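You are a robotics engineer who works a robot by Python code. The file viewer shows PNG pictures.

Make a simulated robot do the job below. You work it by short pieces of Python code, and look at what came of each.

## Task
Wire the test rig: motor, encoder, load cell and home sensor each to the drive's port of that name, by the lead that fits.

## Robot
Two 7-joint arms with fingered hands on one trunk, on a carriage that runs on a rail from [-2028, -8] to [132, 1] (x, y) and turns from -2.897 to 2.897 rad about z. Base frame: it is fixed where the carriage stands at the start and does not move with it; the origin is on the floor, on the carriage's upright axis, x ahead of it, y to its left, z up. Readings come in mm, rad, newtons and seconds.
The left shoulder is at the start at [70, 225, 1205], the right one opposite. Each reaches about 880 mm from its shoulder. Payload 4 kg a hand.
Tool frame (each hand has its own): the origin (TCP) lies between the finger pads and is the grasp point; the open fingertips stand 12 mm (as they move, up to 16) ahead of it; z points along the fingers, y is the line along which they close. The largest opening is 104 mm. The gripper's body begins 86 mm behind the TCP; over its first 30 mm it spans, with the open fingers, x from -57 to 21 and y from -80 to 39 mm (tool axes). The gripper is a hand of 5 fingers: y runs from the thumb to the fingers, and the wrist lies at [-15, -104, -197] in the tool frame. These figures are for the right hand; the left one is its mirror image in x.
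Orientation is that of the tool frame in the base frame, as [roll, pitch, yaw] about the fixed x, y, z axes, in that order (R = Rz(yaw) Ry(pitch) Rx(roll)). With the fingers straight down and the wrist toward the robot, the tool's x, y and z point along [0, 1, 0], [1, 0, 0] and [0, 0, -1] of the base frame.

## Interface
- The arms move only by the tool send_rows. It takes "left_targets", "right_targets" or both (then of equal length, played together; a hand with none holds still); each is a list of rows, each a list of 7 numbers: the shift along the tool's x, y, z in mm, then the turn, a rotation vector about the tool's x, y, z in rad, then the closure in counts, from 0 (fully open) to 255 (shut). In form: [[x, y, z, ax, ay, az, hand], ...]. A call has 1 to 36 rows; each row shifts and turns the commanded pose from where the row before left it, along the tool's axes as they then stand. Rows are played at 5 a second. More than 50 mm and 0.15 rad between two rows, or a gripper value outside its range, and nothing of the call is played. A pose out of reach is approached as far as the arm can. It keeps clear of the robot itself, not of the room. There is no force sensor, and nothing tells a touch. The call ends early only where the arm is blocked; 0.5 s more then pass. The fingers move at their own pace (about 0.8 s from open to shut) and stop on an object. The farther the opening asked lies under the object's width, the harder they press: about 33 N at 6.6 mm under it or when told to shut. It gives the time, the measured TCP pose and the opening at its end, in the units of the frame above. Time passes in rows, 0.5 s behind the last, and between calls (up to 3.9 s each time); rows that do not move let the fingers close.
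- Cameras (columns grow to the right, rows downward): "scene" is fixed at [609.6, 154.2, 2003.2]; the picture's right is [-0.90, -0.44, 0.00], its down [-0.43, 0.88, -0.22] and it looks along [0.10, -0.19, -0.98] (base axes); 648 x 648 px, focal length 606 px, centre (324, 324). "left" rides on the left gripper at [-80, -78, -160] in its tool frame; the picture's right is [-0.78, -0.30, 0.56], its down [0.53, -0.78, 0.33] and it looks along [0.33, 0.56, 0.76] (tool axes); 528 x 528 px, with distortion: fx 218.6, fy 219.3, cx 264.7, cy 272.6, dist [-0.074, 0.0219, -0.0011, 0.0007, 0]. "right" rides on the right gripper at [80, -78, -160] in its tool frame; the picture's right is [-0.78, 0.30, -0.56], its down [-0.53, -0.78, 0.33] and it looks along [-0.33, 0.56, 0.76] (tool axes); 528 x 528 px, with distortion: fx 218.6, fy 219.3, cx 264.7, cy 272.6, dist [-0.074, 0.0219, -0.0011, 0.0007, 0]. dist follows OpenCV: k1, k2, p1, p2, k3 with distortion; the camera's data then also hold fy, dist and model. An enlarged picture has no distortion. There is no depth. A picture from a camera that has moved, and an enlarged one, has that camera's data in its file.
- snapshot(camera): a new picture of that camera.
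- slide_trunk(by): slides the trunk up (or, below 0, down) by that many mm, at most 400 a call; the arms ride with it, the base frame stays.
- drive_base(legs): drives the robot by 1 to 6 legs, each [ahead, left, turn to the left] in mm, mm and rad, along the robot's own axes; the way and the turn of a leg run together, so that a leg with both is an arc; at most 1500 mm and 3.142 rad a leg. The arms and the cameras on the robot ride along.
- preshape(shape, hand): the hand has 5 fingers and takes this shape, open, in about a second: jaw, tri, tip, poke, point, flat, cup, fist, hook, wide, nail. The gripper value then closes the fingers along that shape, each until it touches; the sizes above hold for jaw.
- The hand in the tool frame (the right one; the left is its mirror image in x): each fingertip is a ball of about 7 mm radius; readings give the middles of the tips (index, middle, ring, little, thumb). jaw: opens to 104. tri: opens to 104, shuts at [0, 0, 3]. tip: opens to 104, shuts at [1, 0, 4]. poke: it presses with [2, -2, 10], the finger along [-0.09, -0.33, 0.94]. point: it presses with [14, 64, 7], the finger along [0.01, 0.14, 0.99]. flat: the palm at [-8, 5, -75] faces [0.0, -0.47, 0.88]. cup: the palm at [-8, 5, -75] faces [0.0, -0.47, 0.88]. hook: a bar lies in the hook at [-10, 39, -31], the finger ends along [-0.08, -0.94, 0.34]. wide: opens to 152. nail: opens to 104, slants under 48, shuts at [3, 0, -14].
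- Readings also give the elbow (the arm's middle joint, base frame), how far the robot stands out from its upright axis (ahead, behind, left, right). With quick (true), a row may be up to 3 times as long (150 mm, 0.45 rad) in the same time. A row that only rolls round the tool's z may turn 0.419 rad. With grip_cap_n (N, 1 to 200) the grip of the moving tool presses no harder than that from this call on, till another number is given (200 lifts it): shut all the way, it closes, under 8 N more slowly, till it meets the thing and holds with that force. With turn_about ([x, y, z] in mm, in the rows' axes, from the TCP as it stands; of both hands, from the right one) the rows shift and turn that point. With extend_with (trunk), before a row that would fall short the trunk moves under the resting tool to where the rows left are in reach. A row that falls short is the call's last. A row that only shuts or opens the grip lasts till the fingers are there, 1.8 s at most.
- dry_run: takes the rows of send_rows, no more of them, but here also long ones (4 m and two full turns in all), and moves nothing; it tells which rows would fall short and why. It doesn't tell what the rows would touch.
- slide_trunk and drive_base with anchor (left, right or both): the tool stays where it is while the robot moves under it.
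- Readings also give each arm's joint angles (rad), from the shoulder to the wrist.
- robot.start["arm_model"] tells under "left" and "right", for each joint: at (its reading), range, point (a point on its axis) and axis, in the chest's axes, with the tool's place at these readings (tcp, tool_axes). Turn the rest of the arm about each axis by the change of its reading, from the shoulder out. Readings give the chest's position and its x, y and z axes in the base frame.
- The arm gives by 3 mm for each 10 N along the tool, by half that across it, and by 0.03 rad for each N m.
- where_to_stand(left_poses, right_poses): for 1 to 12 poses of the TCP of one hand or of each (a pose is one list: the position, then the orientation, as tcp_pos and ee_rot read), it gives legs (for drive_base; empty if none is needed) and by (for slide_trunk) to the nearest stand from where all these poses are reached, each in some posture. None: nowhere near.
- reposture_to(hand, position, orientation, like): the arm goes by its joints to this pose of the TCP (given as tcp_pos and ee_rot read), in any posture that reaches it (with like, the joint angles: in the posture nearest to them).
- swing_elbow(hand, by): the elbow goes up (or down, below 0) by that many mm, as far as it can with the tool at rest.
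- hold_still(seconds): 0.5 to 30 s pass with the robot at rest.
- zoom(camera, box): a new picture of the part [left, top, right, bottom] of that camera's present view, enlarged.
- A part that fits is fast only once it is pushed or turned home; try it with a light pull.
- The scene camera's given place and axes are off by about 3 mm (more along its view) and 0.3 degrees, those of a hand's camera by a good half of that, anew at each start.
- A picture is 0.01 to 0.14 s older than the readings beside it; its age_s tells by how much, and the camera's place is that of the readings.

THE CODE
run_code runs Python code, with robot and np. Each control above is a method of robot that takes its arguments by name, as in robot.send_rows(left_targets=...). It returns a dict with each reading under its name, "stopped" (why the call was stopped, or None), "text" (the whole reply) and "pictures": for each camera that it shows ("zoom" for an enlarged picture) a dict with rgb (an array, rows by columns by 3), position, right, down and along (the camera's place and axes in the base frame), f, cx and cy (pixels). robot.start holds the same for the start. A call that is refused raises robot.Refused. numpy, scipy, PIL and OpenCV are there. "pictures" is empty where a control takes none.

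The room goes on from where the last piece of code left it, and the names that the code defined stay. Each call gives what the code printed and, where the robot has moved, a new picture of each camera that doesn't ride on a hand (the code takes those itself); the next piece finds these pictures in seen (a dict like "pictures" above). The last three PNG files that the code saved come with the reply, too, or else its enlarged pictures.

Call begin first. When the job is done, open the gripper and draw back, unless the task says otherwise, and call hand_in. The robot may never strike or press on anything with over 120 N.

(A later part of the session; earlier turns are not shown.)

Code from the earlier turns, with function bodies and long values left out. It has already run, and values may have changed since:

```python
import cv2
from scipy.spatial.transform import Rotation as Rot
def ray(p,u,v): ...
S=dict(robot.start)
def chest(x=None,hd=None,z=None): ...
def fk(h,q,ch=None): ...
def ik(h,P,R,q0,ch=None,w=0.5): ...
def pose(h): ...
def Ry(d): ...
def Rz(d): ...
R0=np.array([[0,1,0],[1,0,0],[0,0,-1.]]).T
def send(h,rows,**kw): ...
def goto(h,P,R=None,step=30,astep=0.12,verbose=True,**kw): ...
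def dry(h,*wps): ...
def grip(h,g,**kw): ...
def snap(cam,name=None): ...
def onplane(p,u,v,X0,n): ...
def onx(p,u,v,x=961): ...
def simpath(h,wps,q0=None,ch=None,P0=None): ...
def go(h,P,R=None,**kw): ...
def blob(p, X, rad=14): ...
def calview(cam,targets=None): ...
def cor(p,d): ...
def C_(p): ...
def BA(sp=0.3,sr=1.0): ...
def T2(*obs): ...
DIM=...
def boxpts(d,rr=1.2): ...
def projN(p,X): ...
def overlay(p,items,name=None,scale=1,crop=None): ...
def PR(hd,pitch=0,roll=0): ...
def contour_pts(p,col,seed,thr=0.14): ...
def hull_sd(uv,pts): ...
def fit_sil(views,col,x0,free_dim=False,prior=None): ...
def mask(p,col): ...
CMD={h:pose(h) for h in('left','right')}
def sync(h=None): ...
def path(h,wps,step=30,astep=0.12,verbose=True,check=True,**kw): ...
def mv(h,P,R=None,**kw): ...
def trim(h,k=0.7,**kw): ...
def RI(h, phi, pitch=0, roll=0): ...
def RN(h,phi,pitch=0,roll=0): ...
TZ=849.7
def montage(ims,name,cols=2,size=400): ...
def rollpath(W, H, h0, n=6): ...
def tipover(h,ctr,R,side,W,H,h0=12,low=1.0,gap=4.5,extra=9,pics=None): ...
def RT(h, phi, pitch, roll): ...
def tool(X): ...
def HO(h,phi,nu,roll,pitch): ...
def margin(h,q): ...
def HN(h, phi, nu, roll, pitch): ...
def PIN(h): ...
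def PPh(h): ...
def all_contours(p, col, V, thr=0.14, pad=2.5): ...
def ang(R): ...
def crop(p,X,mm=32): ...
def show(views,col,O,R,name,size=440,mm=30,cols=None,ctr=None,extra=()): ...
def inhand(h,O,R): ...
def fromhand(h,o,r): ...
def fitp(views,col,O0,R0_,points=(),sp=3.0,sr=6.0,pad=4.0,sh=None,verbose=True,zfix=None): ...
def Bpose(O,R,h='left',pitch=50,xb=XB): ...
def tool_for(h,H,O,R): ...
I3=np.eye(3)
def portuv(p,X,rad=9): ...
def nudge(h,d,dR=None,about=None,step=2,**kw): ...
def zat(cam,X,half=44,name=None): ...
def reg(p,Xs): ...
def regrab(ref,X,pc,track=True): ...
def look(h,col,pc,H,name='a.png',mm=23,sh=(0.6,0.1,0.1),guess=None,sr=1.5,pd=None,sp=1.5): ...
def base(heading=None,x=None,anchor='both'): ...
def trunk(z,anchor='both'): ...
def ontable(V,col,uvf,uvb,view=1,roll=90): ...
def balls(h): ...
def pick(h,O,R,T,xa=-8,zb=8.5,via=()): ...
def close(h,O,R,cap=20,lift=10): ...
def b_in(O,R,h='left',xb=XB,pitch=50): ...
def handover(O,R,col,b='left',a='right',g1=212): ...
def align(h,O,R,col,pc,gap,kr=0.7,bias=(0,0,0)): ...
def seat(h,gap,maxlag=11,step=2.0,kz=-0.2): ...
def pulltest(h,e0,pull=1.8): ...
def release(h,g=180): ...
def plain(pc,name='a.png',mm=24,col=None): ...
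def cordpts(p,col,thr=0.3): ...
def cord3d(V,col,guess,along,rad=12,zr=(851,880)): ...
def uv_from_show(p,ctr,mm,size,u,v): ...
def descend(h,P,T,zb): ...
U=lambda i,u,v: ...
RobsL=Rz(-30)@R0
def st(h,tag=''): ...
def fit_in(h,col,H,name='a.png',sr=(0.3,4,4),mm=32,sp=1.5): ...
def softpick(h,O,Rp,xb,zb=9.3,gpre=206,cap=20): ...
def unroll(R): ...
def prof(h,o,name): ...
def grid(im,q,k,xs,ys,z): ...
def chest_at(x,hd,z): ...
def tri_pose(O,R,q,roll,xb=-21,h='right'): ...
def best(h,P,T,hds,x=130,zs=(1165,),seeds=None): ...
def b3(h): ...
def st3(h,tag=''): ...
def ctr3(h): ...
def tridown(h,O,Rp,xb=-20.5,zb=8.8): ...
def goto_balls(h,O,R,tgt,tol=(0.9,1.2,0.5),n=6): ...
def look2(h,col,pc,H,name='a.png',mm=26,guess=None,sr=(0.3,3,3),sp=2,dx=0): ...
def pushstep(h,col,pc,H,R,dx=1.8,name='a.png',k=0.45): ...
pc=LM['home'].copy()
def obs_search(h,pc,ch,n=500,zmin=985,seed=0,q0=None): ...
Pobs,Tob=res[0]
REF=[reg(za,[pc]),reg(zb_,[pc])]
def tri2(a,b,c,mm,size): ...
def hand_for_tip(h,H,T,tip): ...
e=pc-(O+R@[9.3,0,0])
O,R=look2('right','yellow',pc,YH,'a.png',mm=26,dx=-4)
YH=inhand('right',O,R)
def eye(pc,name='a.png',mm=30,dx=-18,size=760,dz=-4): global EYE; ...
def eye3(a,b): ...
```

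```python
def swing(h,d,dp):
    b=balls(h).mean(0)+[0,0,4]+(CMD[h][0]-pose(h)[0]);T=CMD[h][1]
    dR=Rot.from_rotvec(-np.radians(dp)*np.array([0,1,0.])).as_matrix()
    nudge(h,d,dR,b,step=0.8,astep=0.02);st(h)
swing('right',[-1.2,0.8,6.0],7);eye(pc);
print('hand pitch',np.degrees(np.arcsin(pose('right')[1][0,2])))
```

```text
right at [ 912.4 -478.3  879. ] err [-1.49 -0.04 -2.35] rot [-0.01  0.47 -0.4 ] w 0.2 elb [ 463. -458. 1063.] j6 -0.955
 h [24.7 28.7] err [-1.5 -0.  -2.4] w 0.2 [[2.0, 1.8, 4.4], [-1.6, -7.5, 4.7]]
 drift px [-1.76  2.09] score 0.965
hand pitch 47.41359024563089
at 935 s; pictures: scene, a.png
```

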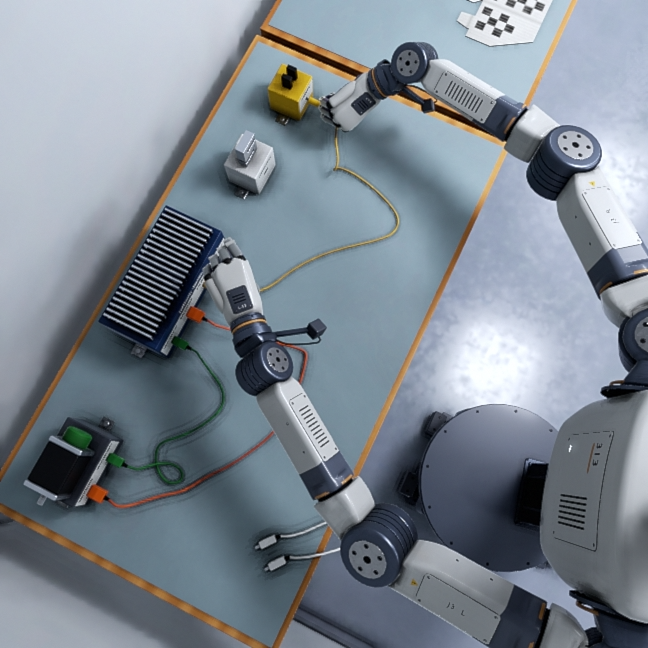

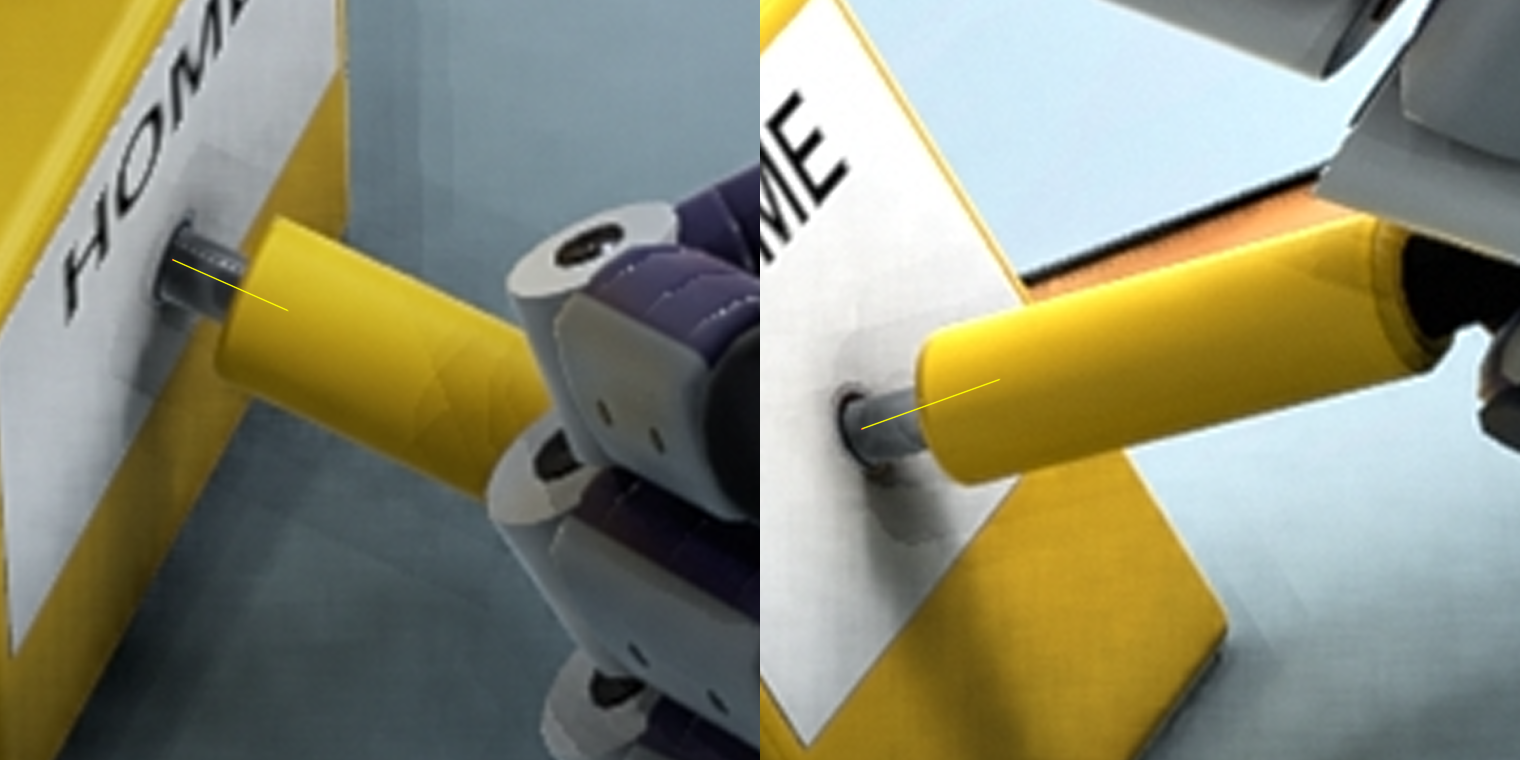

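```python
def dir_from(ls,ll):
    Vr,c,mm,size=EYE;N=[]
    for p,l,off in((Vr[0],ls,0),(Vr[1],ll,size)):
        q=C_(p);r=[ray(q,*uv_from_show(p,c,mm,size,u-off,v))[1] for u,v in l];N.append(np.cross(*r))
    u=np.cross(*N);u/=np.linalg.norm(u)*np.sign(u[0])
    return np.degrees(np.arctan2(u[1],u[0])),np.degrees(np.arcsin(u[2]))
print(dir_from([(251,297.5),(500,411)],[(962,405.5),(1400,293.5)]))
swing('right',[0.3,0.6,3.3],7);eye(pc);
print('hand pitch',np.degrees(np.arcsin(pose('right')[1][0,2])))
```

```text
(np.float64(3.9330353043763435), np.float64(8.217287109697658))
right at [ 914.1 -478.9  884.2] err [-0.28 -1.24 -0.1 ] rot [-0.03  0.44 -0.42] w 0.2 elb [ 442. -473. 1055.] j6 -0.824
 h [30.1 34.3] err [-0.3 -1.2 -0.1] w 0.2 [[2.0, 1.8, 4.4], [-1.6, -7.5, 4.7]]
 drift px [-1.2  2.1] score 0.973
hand pitch 54.1398904596659
at 937 s; pictures: scene, a.png
```

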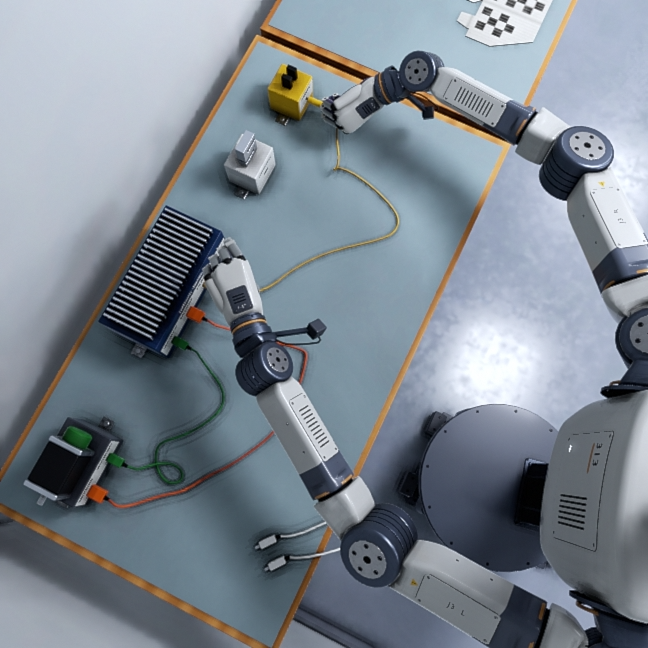

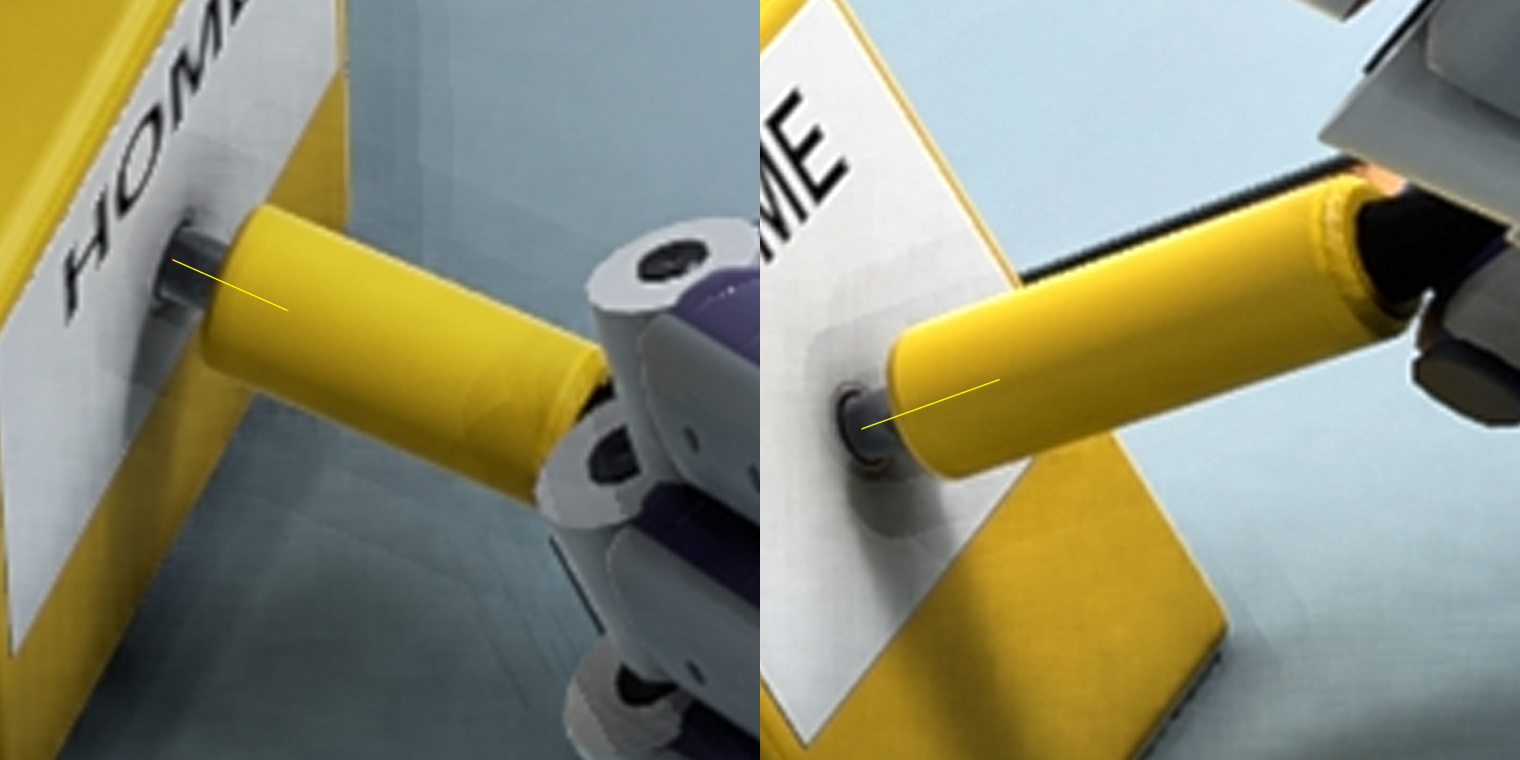

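```python
hd,pt=dir_from([(239,286),(565,424.5)],[(935,401.5),(1370,257)]);print(hd,pt)
R=PR(hd,pt);O=pc-R[:,0]*5
O,R=look2('right','yellow',pc,None,'b.png',guess=(O,R),sr=(0.3,1,1),sp=1,dx=-10);YH=inhand('right',O,R)
O,R,YH=pushstep('right','yellow',pc,YH,R,dx=2.0,name='c.png')
O,R,YH=pushstep('right','yellow',pc,YH,R,dx=2.0,name='a.png')
```

```text
2.2820790506624897 2.474070606064987
 drift px [-1.11  1.97] score 0.977
plug [ 952.13 -474.07  890.51] hd,pitch,roll [ 2.29  1.7  -0.01] d [-0.02  0.1   0.39 -0.01  0.78  0.01] shifts [-0.03  0.    0.02 -0.02] sd [0.15 0.26 0.23 0.3  0.53 0.64]
tip-port [4.28 0.28 0.45] face gap 5.01 balls in plug [-35.3  -7.1  -7.5]
 drift px [-1.8   3.03] score 0.966
plug [ 952.2  -474.39  890.32] hd,pitch,roll [ 0.82  0.68 -0.  ] d [-0.32 -0.19 -0.73 -0.01  1.07 -1.43] shifts [-0.01  0.    0.01 -0.01] sd [0.15 0.33 0.29 0.3  0.73 0.89]
tip-port [ 4.36 -0.28  0.1 ] face gap 4.94 balls in plug [-34.7  -7.8  -7.5]
 h [30.6 34.8] err [-1.9 -2.  -0.1] w 0.2 [[2.0, 1.8, 4.4], [-1.6, -7.5, 4.7]]
 drift px [-2.15  4.16] score 0.973
plug [ 952.7  -474.49  890.4 ] hd,pitch,roll [ 1.2   0.77 -0.03] d [-0.29 -1.11  0.8  -0.    0.03  0.37] shifts [ 0.    0.   -0.   -0.01] sd [0.14 0.33 0.3  0.3  0.77 0.89]
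tip-port [ 4.85 -0.33  0.19] face gap 4.44 balls in plug [-34.4  -6.4  -8.3]
 h [29.8 34.1] err [-3.1 -1.3 -1.1] w 0.2 [[2.0, 1.8, 4.4], [-1.6, -7.5, 4.7]]
at 938 s; pictures: scene, b.png, c.png, a.png
```

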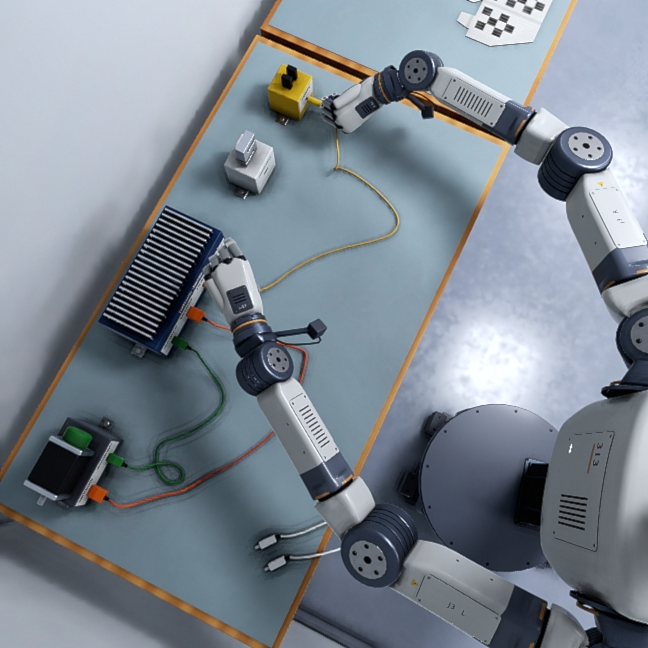

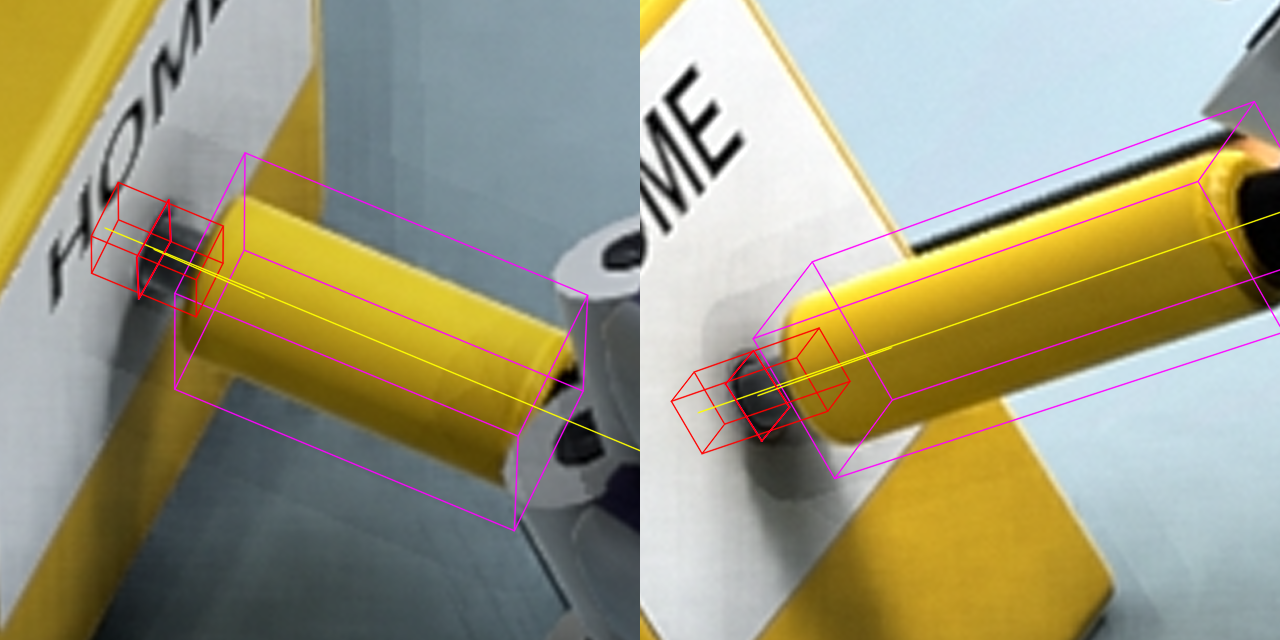

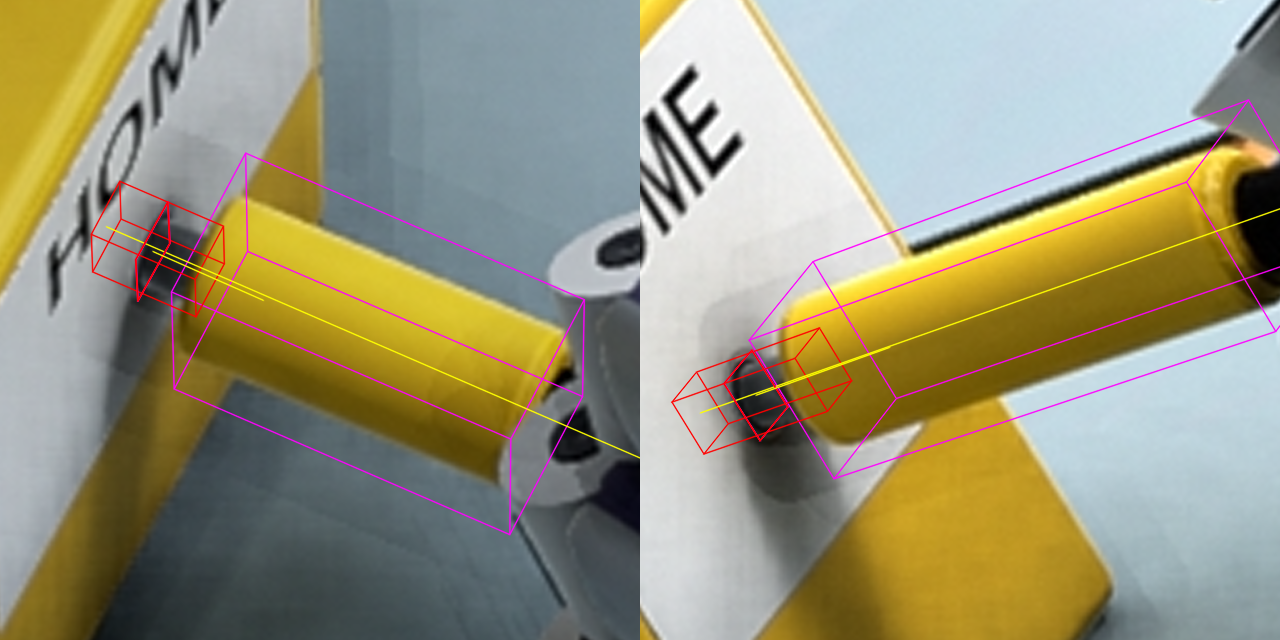

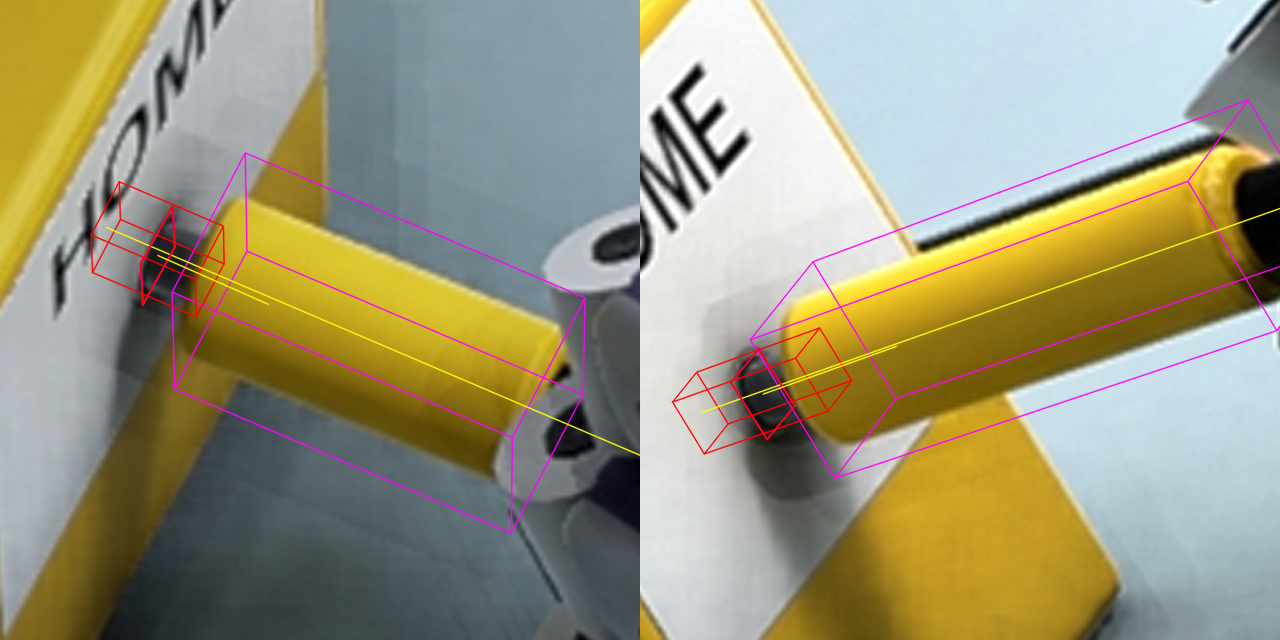

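```python
for i in range(6):
    O,R,YH=pushstep('right','yellow',pc,YH,R,name='a.png' if i%2 else 'b.png')
    bl=R.T@(balls('right').mean(0)-O)
    if pc[0]-O[0]<0.3 or bl[0]>-30.5 or (CMD['right'][0]-pose('right')[0])[0]>8.5: break
eye(pc,'c.png');
```

```text
drift px [-2.66  4.94] score 0.944
plug [ 953.58 -474.31  890.4 ] hd,pitch,roll [ 0.6   0.56 -0.03] d [-0.91 -0.78 -0.26 -0.    0.16 -0.84] shifts [ 0.    0.01 -0.   -0.  ] sd [0.15 0.34 0.32 0.3  0.82 0.96]
tip-port [ 5.73 -0.24  0.16] face gap 3.57 balls in plug [-33.4  -6.2  -8.1]
 h [30.1 34.4] err [-3.1 -0.8 -1. ] w 0.2 [[2.0, 1.8, 4.4], [-1.6, -7.5, 4.7]]
 drift px [-1.88  3.34] score 0.943
plug [ 957.08 -473.84  890.51] hd,pitch,roll [ 1.84  0.35 -0.05] d [ 1.19 -0.77 -1.25 -0.    0.16  1.34] shifts [-0.01 -0.    0.01 -0.  ] sd [0.14 0.32 0.42 0.3  1.06 0.91]
tip-port [9.23 0.43 0.24] face gap 0.07 balls in plug [-34.6  -4.6  -7. ]
 h [31.5 35.8] err [-2.6  0.3  0.2] w 0.2 [[2.0, 1.8, 4.4], [-1.6, -7.5, 4.7]]
 drift px [-1.95  3.43] score 0.939
at 941 s; pictures: scene, b.png, a.png, c.png
```

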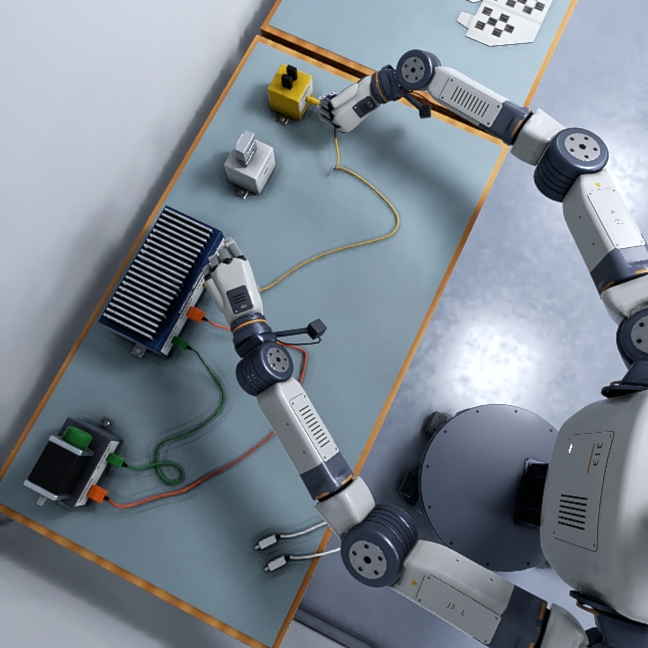

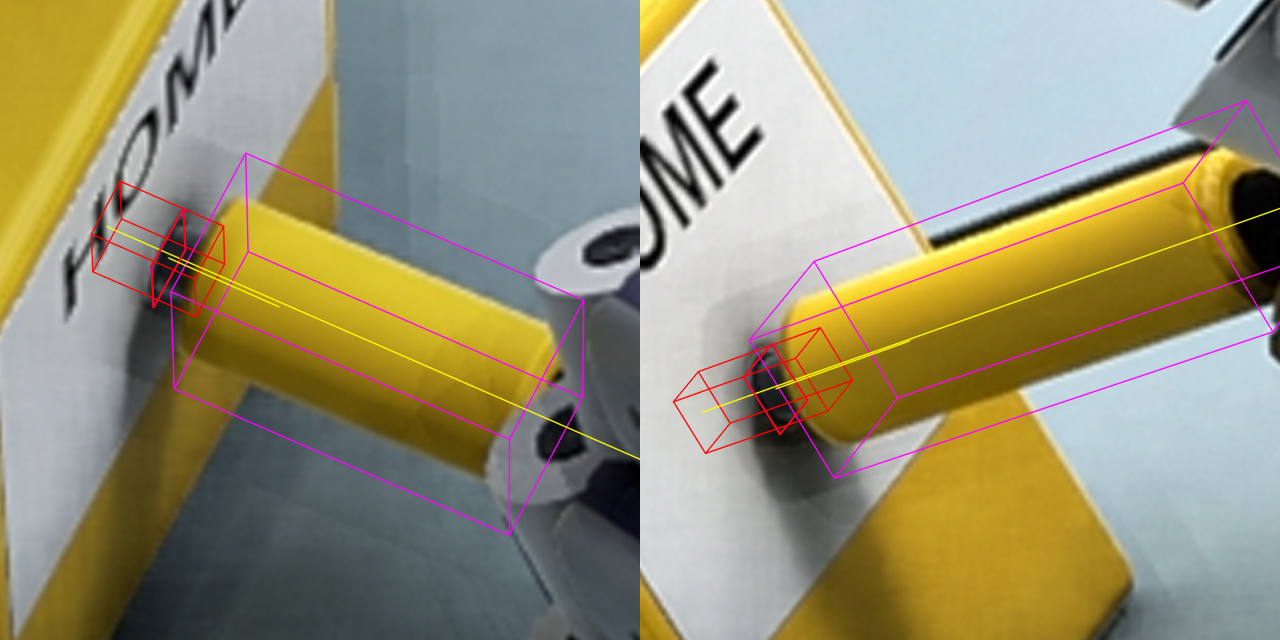

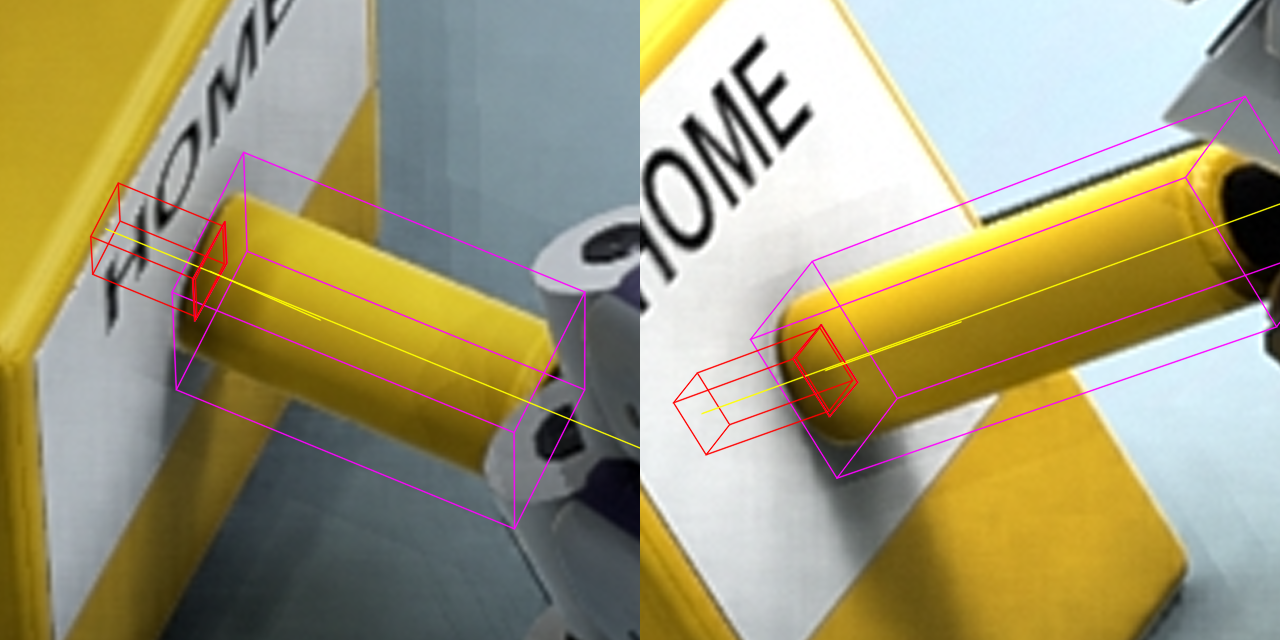

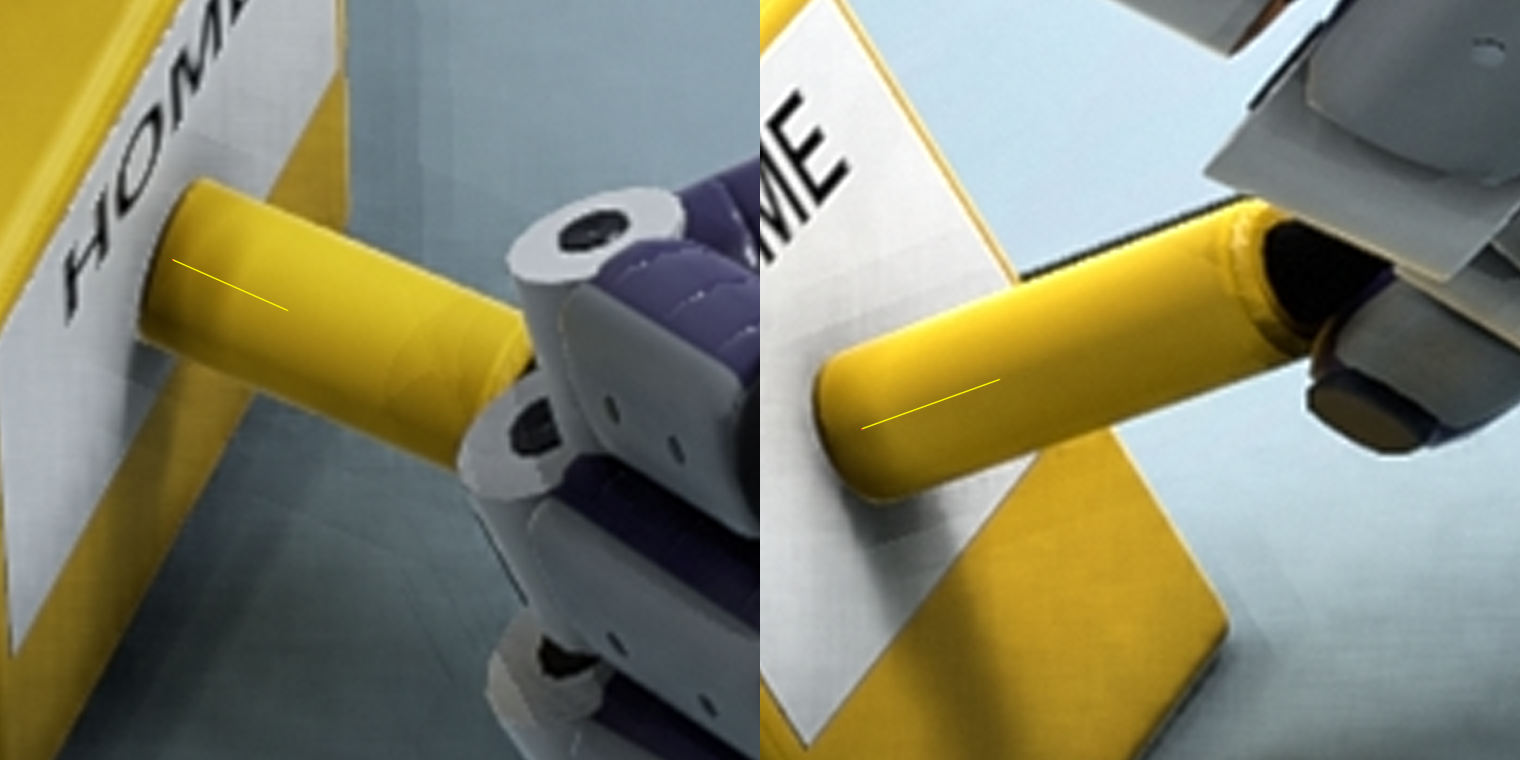

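```python
nudge('right',[2.0,0,0],step=0.6,verbose=False);st('right','last')
nudge('right',[-5.2,0,0.3],step=1.0,verbose=False);st('right','unloaded')
nudge('right',[-3.5,0,0],step=0.7,verbose=False);st('right','pulled')
grip('right',195,grip_cap_n=200)
P,T=CMD['right'];path('right',[(P-T[:,2]*18+[0,0,8],T,4)])
p=zat('right',P,90)
path('right',[(P-T[:,2]*45+[0,0,50],T,10)])
O,R=look2('right','yellow',pc,None,'a.png',guess=(pc.copy(),I3),dx=-10)
p2=zat('right',P,110)
montage([p['rgb'],p2['rgb']],'b.png',2,600)
```

```text
last h [31.4 35.7] err [-4.1  0.1  0.1] w 0.2 [[2.0, 1.8, 4.4], [-1.6, -7.5, 4.7]]
unloaded h [31.6 35.8] err [0.4 0.5 0. ] w 0.2 [[2.0, 1.8, 4.4], [-1.6, -7.5, 4.7]]
pulled h [30.5 35.7] err [ 1.3  1.1 -1.1] w 0.2 [[2.0, 1.8, 4.4], [-2.4, -8.2, 4.3]]
right width 23.7 [[0.9, 18.8, 4.1], [-8.8, -3.7, -46.6], [-25.0, -6.2, -55.0], [-36.9, -8.1, -62.2], [-0.5, -19.9, 2.3]]
right at [ 902.  -473.   902.2] err [ 1.41  0.07 -1.4 ] rot [-0.03  0.38 -0.42] w 23.6 elb [ 421. -489. 1068.] j6 -0.778
right at [ 878.6 -467.8  958.3] err [ 0.04  0.53 -2.18] rot [-0.14  0.19 -0.44] w 23.6 elb [ 393. -507. 1094.] j6 -0.801
 drift px [-2.36  0.36] score 0.94
plug [ 956.87 -473.55  890.35] hd,pitch,roll [-1.76  0.3  -0.02] d [-0.27  0.42  0.02 -0.03 -0.3  -1.76] shifts [-0.01 -0.    0.   -0.  ] sd [0.16 0.33 0.41 0.3  0.99 0.84]
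tip-port [9.03 0.14 0.07] face gap 0.27 balls in plug [-75.6   2.3  66.5]
at 949 s; pictures: scene, a.png, b.png
```

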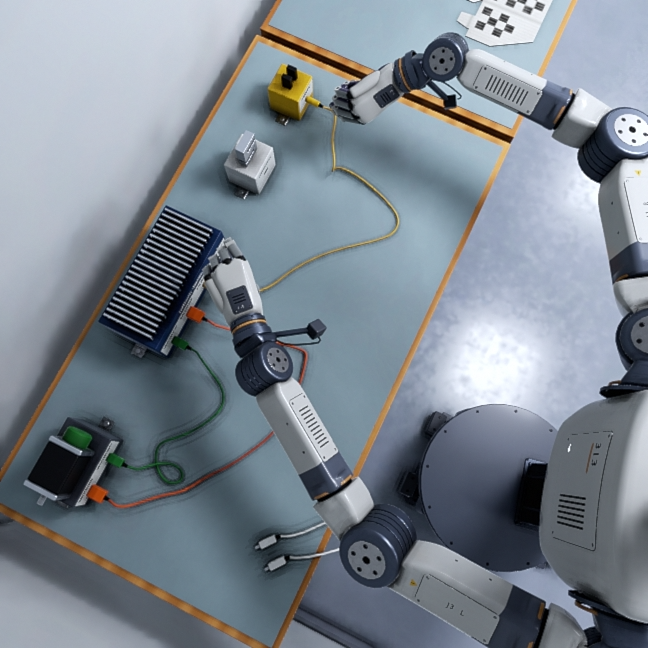

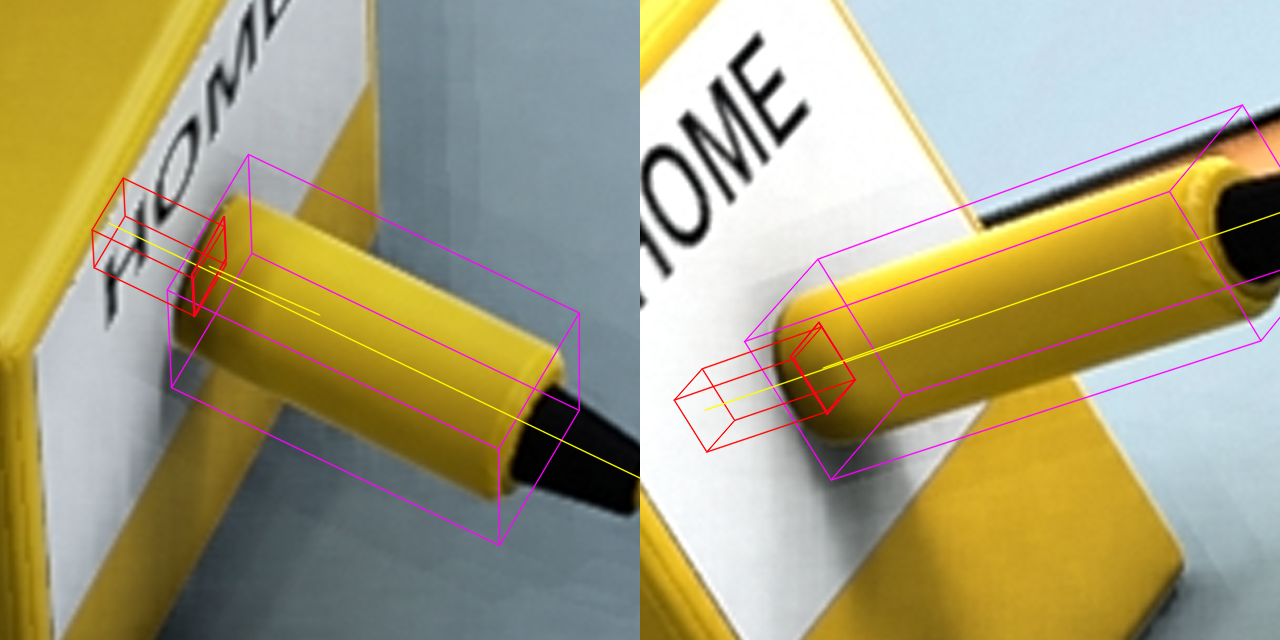

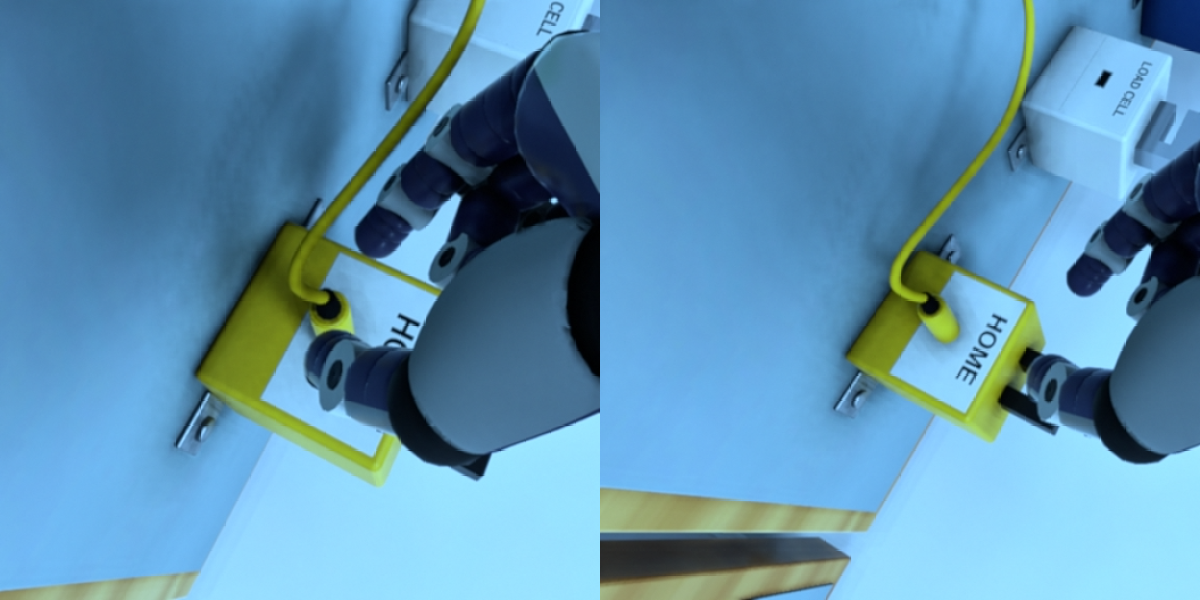

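```python
P,T=CMD['right']
path('right',[(P+[-30,0,70],T),([790,-330,1080],HN('right',-50,0,0,25))])
path('left',[([860,40,1050],Tob)])
trunk(1190)
base(0,anchor='both')
path('left',[([800,170,1060],RobsL)])
TA=HN('left',51,0,0,-20)
for x in(-40,0,40):
    for tgt in([638,335,862],[638,335,960]):
        q,e=ik('left',np.array(tgt,float),TA,np.array(S['left_joint angles']),chest(x,0,1190));pts=fk('left',q,chest(x,0,1190))[2]
        sh=np.array([x+70,225,1190]);w=pts[5];u=(w-sh)/np.linalg.norm(w-sh);c=sh+u*((pts[3]-sh)@u);r=np.linalg.norm(pts[3]-c)
        print(x,tgt,round(e,1),margin('left',q),'elb',pts[3].round(),'worst elbow y',round(c[1]+r*np.sqrt(1-u[1]**2)),'wrist',w.round())
```

```text
right at [ 791.4 -329.5 1080.9] err [1.4 0.5 0.9] rot [-0.08  0.04 -0.55] w 23.6 elb [ 422. -493. 1126.] j6 -1.337
left at [ 859.5   42.6 1049. ] err [-0.5  2.6 -1. ] rot [ 0.02 -0.11  0.2 ] w 36.9 elb [ 451.  376. 1059.] j6 -0.267
chest [129.4, 0.5, 1190.8] elbows [441.2, 367.9, 1075.5] [406.9, -503.1, 1166.8]
base [131.8, -1.9, 0.005] chest [128.9, 1.7, 1187.9] elbows [464.8, 401.6, 1071.9] [407.5, -492.9, 1152.8] tcp [861.3, 44.0, 1048.6] [791.7, -328.8, 1080.5]
left at [ 801.5  168.3 1061.2] err [ 1.5 -1.7  1.2] rot [-0.02 -0.03  0.05] w 36.9 elb [ 476.  422. 1161.] j6 -1.25
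-40 [638, 335, 862] 0.0 [1.85 1.01 1.7  0.56 1.15 0.71 2.18] elb [ 295.  407. 1076.] worst elbow y 420 wrist [ 608.  464. 1042.]
-40 [638, 335, 960] 0.0 [1.73 1.1  1.67 0.73 1.14 0.62 2.37] elb [ 290.  431. 1113.] worst elbow y 445 wrist [ 608.  464. 1140.]
0 [638, 335, 862] 0.0 [1.97 1.18 1.68 0.9  1.09 0.78 2.33] elb [ 288.  454. 1064.] worst elbow y 469 wrist [ 608.  464. 1042.]
0 [638, 335, 960] 0.0 [1.82 1.25 1.66 1.02 1.08 0.67 2.49] elb [ 290.  471. 1104.] worst elbow y 485 wrist [ 608.  464. 1140.]
40 [638, 335, 862] 0.0 [2.05 1.33 1.65 1.14 1.03 0.86 2.41] elb [ 289.  487. 1067.] worst elbow y 500 wrist [ 608.  464. 1042.]
40 [638, 335, 960] 0.0 [1.89 1.39 1.63 1.24 1.02 0.74 2.56] elb [ 291.  501. 1107.] worst elbow y 512 wrist [ 608.  464. 1140.]
at 960 s; pictures: scene
```

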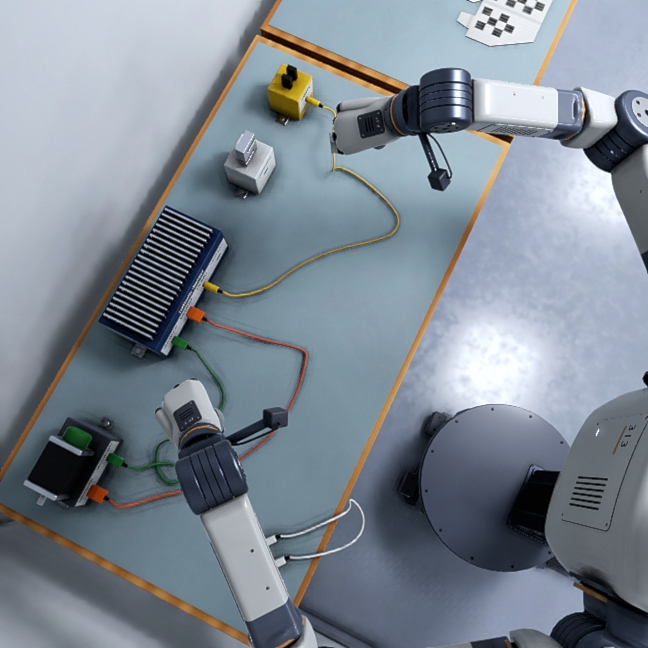

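```python
base(x=-20,anchor=None)
path('left',[([650,290,1020],HN('left',51,0,0,-10)),([636,330,915],TA)])
path('right',[([620,-100,1030],Rz(20)@R0),([600,40,960],Rz(35)@R0)])
X=np.array([634,330,857.5])
V=[zat('left',X,50),zat('scene',X,54),zat('right',X,44)]
show(V,'white',np.array([643,341,857.5]),PR(51,0,-90),'a.png',size=640,mm=35,ctr=X)
```

```text
base [-23.4, -6.4, -0.007] chest [-20.5, -0.6, 1186.4] elbows [326.9, 424.6, 1162.6] [254.2, -490.9, 1152.2] tcp [650.1, 165.1, 1059.8] [641.5, -330.9, 1079.0]
left at [634.7 330.5 914.3] err [-1.3  0.5 -0.7] rot [-0.15 -0.19  0.14] w 36.9 elb [ 282.  453. 1093.] j6 -1.276
right at [597.7  41.1 959. ] err [-2.3  1.1 -1. ] rot [-0.29 -0.38  0.08] w 23.6 elb [ 362. -300. 1088.] j6 -1.241
at 967 s; pictures: scene, a.png
```

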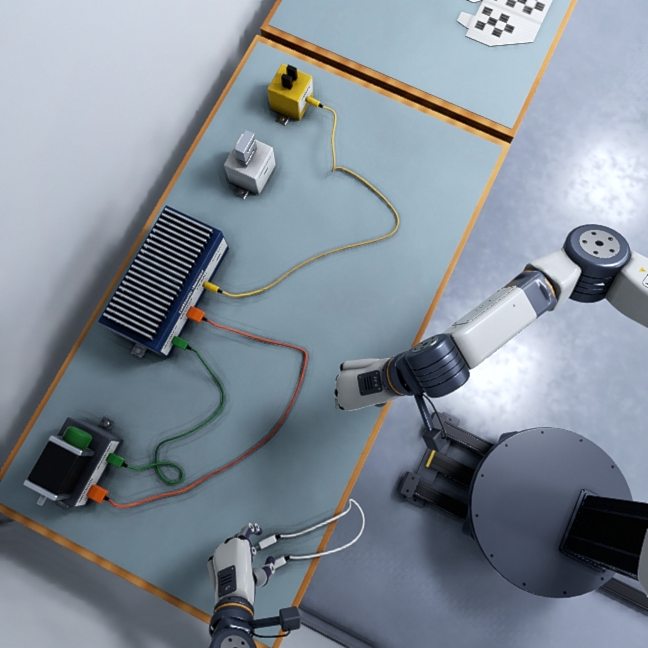

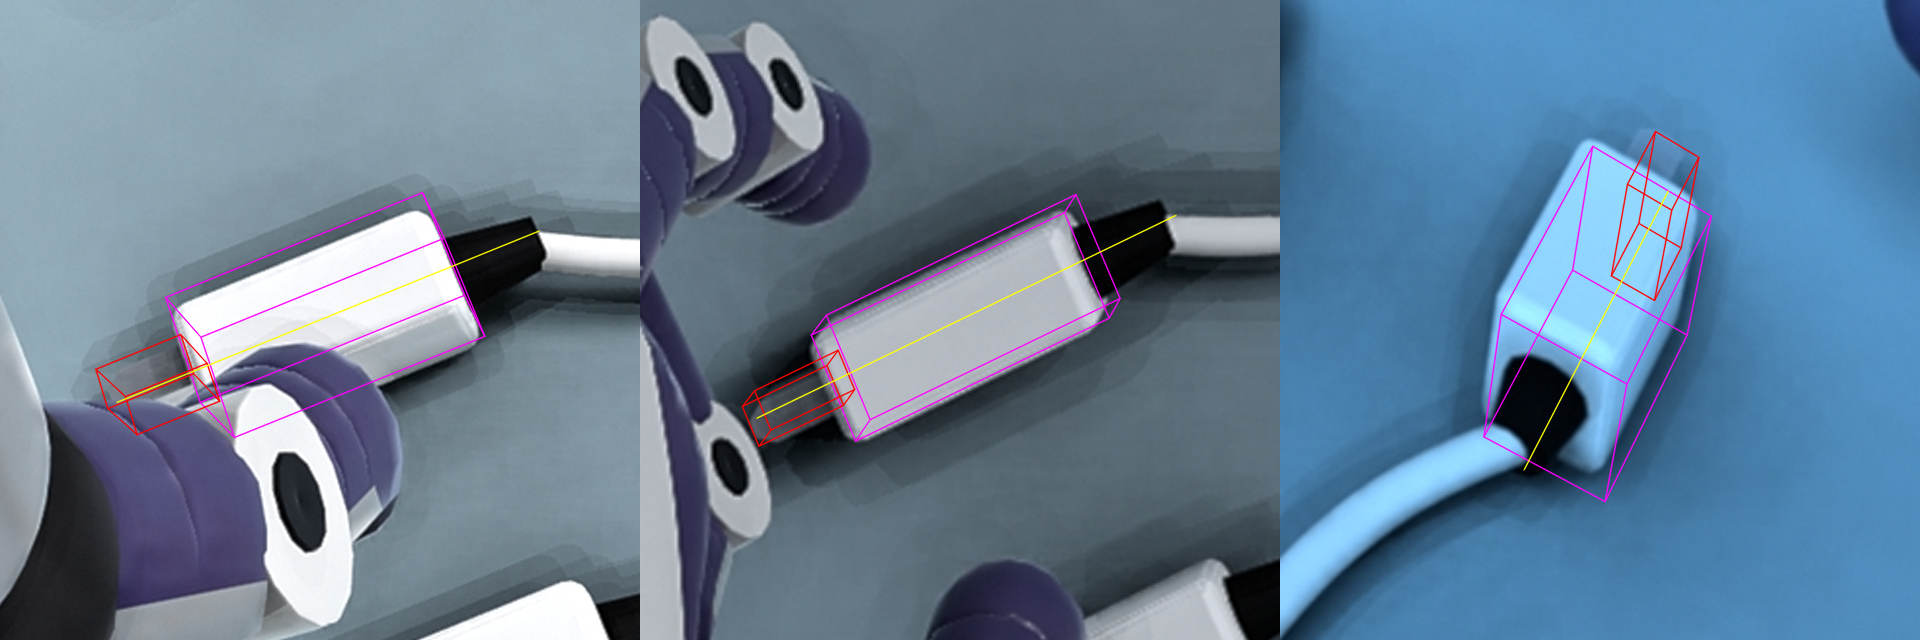

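```python
from scipy.ndimage import map_coordinates
_ac=globals().get('_ac',all_contours)
def edge_pts(p,V3,pad,n=160):
    q=C_(p);uv=projN(q,V3);sc=q['f']/((V3.mean(0)-q['position'])@q['along'])
    H=cv2.convexHull(uv.astype(np.float32)).reshape(-1,2).astype(float);c=H.mean(0)
    seg=np.roll(H,-1,0)-H;L=np.linalg.norm(seg,axis=1);cum=np.r_[0,np.cumsum(L)]
    im=cv2.GaussianBlur(p['rgb'].astype(np.float32),(0,0),1.0);pts=[]
    t=np.arange(-pad*sc-3,pad*sc+3.1,0.5)
    for s in np.linspace(0,cum[-1],n,endpoint=False):
        i=np.searchsorted(cum,s,'right')-1;a=H[i]+seg[i]*(s-cum[i])/L[i];nr=np.array([seg[i,1],-seg[i,0]])/L[i]
        if nr@(a-c)<0: nr=-nr
        tg=seg[i]/L[i];pr=0
        for k in(-2,0,2):
            xy=a+t[:,None]*nr+k*tg;pr=pr+np.stack([map_coordinates(im[...,ch],[xy[:,1],xy[:,0]],order=1,mode='nearest') for ch in range(3)],1)/3
        g=np.linalg.norm(pr[4:]-pr[:-4],axis=1);tt=t[2:-2]
        w=g*np.exp(-0.5*(tt/(pad*sc))**2);j=w.argmax()
        if g[j]<7 or j<2 or j>len(g)-3: continue
        ins=pr[max(0,j-6)]
        if ins.max()<70: continue
        den=g[j-1]-2*g[j]+g[j+1];dj=np.clip((g[j-1]-g[j+1])/(2*den),-1,1) if den<0 else 0
        pts.append(a+nr*(tt[j]+0.5*dj-0.5))
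    return np.array(pts)
def all_contours(p,col,V3,pad=4):
    if col!='white': return _ac(p,col,V3,pad=pad)
    pts=edge_pts(p,V3,min(pad,2.5));return (None,pts) if len(pts)>10 else None
O=np.array([643,341,857.5]);R=PR(51,0,-90)
for W_,H_,L_ in((16,12,30),(15,12,29.5),(15,11.5,29.5),(14.5,12,29.3)):
    DIM['white'].update(W=W_,H=H_,L=L_);O1,R1,V2=fitp(V,'white',O,R,sr=[0.3,3,0.3],sh=[0.8,0.8,1.5],zfix=TZ+W_/2,verbose=False)
    B=O1+boxpts(DIM['white'],1.5)@R1.T;out=[]
    for p in V2:
        q=C_(p);sc=q['f']/((O1-q['position'])@q['along']);e=(hull_sd(projN(q,B),edge_pts(p,B,1.5))+0.5)/sc;out.append((np.median(e).round(2),np.median(np.abs(e)).round(2),len(e)))
    print(W_,H_,L_,O1,ang(R1),out)
show(V2,'white',O1,R1,'a.png',size=640,mm=30)
```

```text
16 12 30 [642.76 342.04 857.72] [ 50.99   0.09 -89.86] [(np.float64(0.05), np.float64(0.07), 138), (np.float64(-0.07), np.float64(0.07), 160), (np.float64(0.03), np.float64(0.05), 140)]
15 12 29.5 [642.55 342.07 857.29] [ 50.88  -0.01 -90.  ] [(np.float64(0.07), np.float64(0.09), 137), (np.float64(-0.02), np.float64(0.04), 160), (np.float64(0.06), np.float64(0.08), 140)]
15 11.5 29.5 [642.66 342.   857.3 ] [ 50.18  -0.09 -90.31] [(np.float64(0.12), np.float64(0.17), 142), (np.float64(0.14), np.float64(0.19), 160), (np.float64(0.18), np.float64(0.18), 139)]
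14.5 12 29.3 [642.61 341.97 857.04] [ 50.8    0.01 -90.04] [(np.float64(0.05), np.float64(0.1), 138), (np.float64(-0.0), np.float64(0.04), 160), (np.float64(0.06), np.float64(0.07), 140)]
at 967 s; pictures: a.png
```

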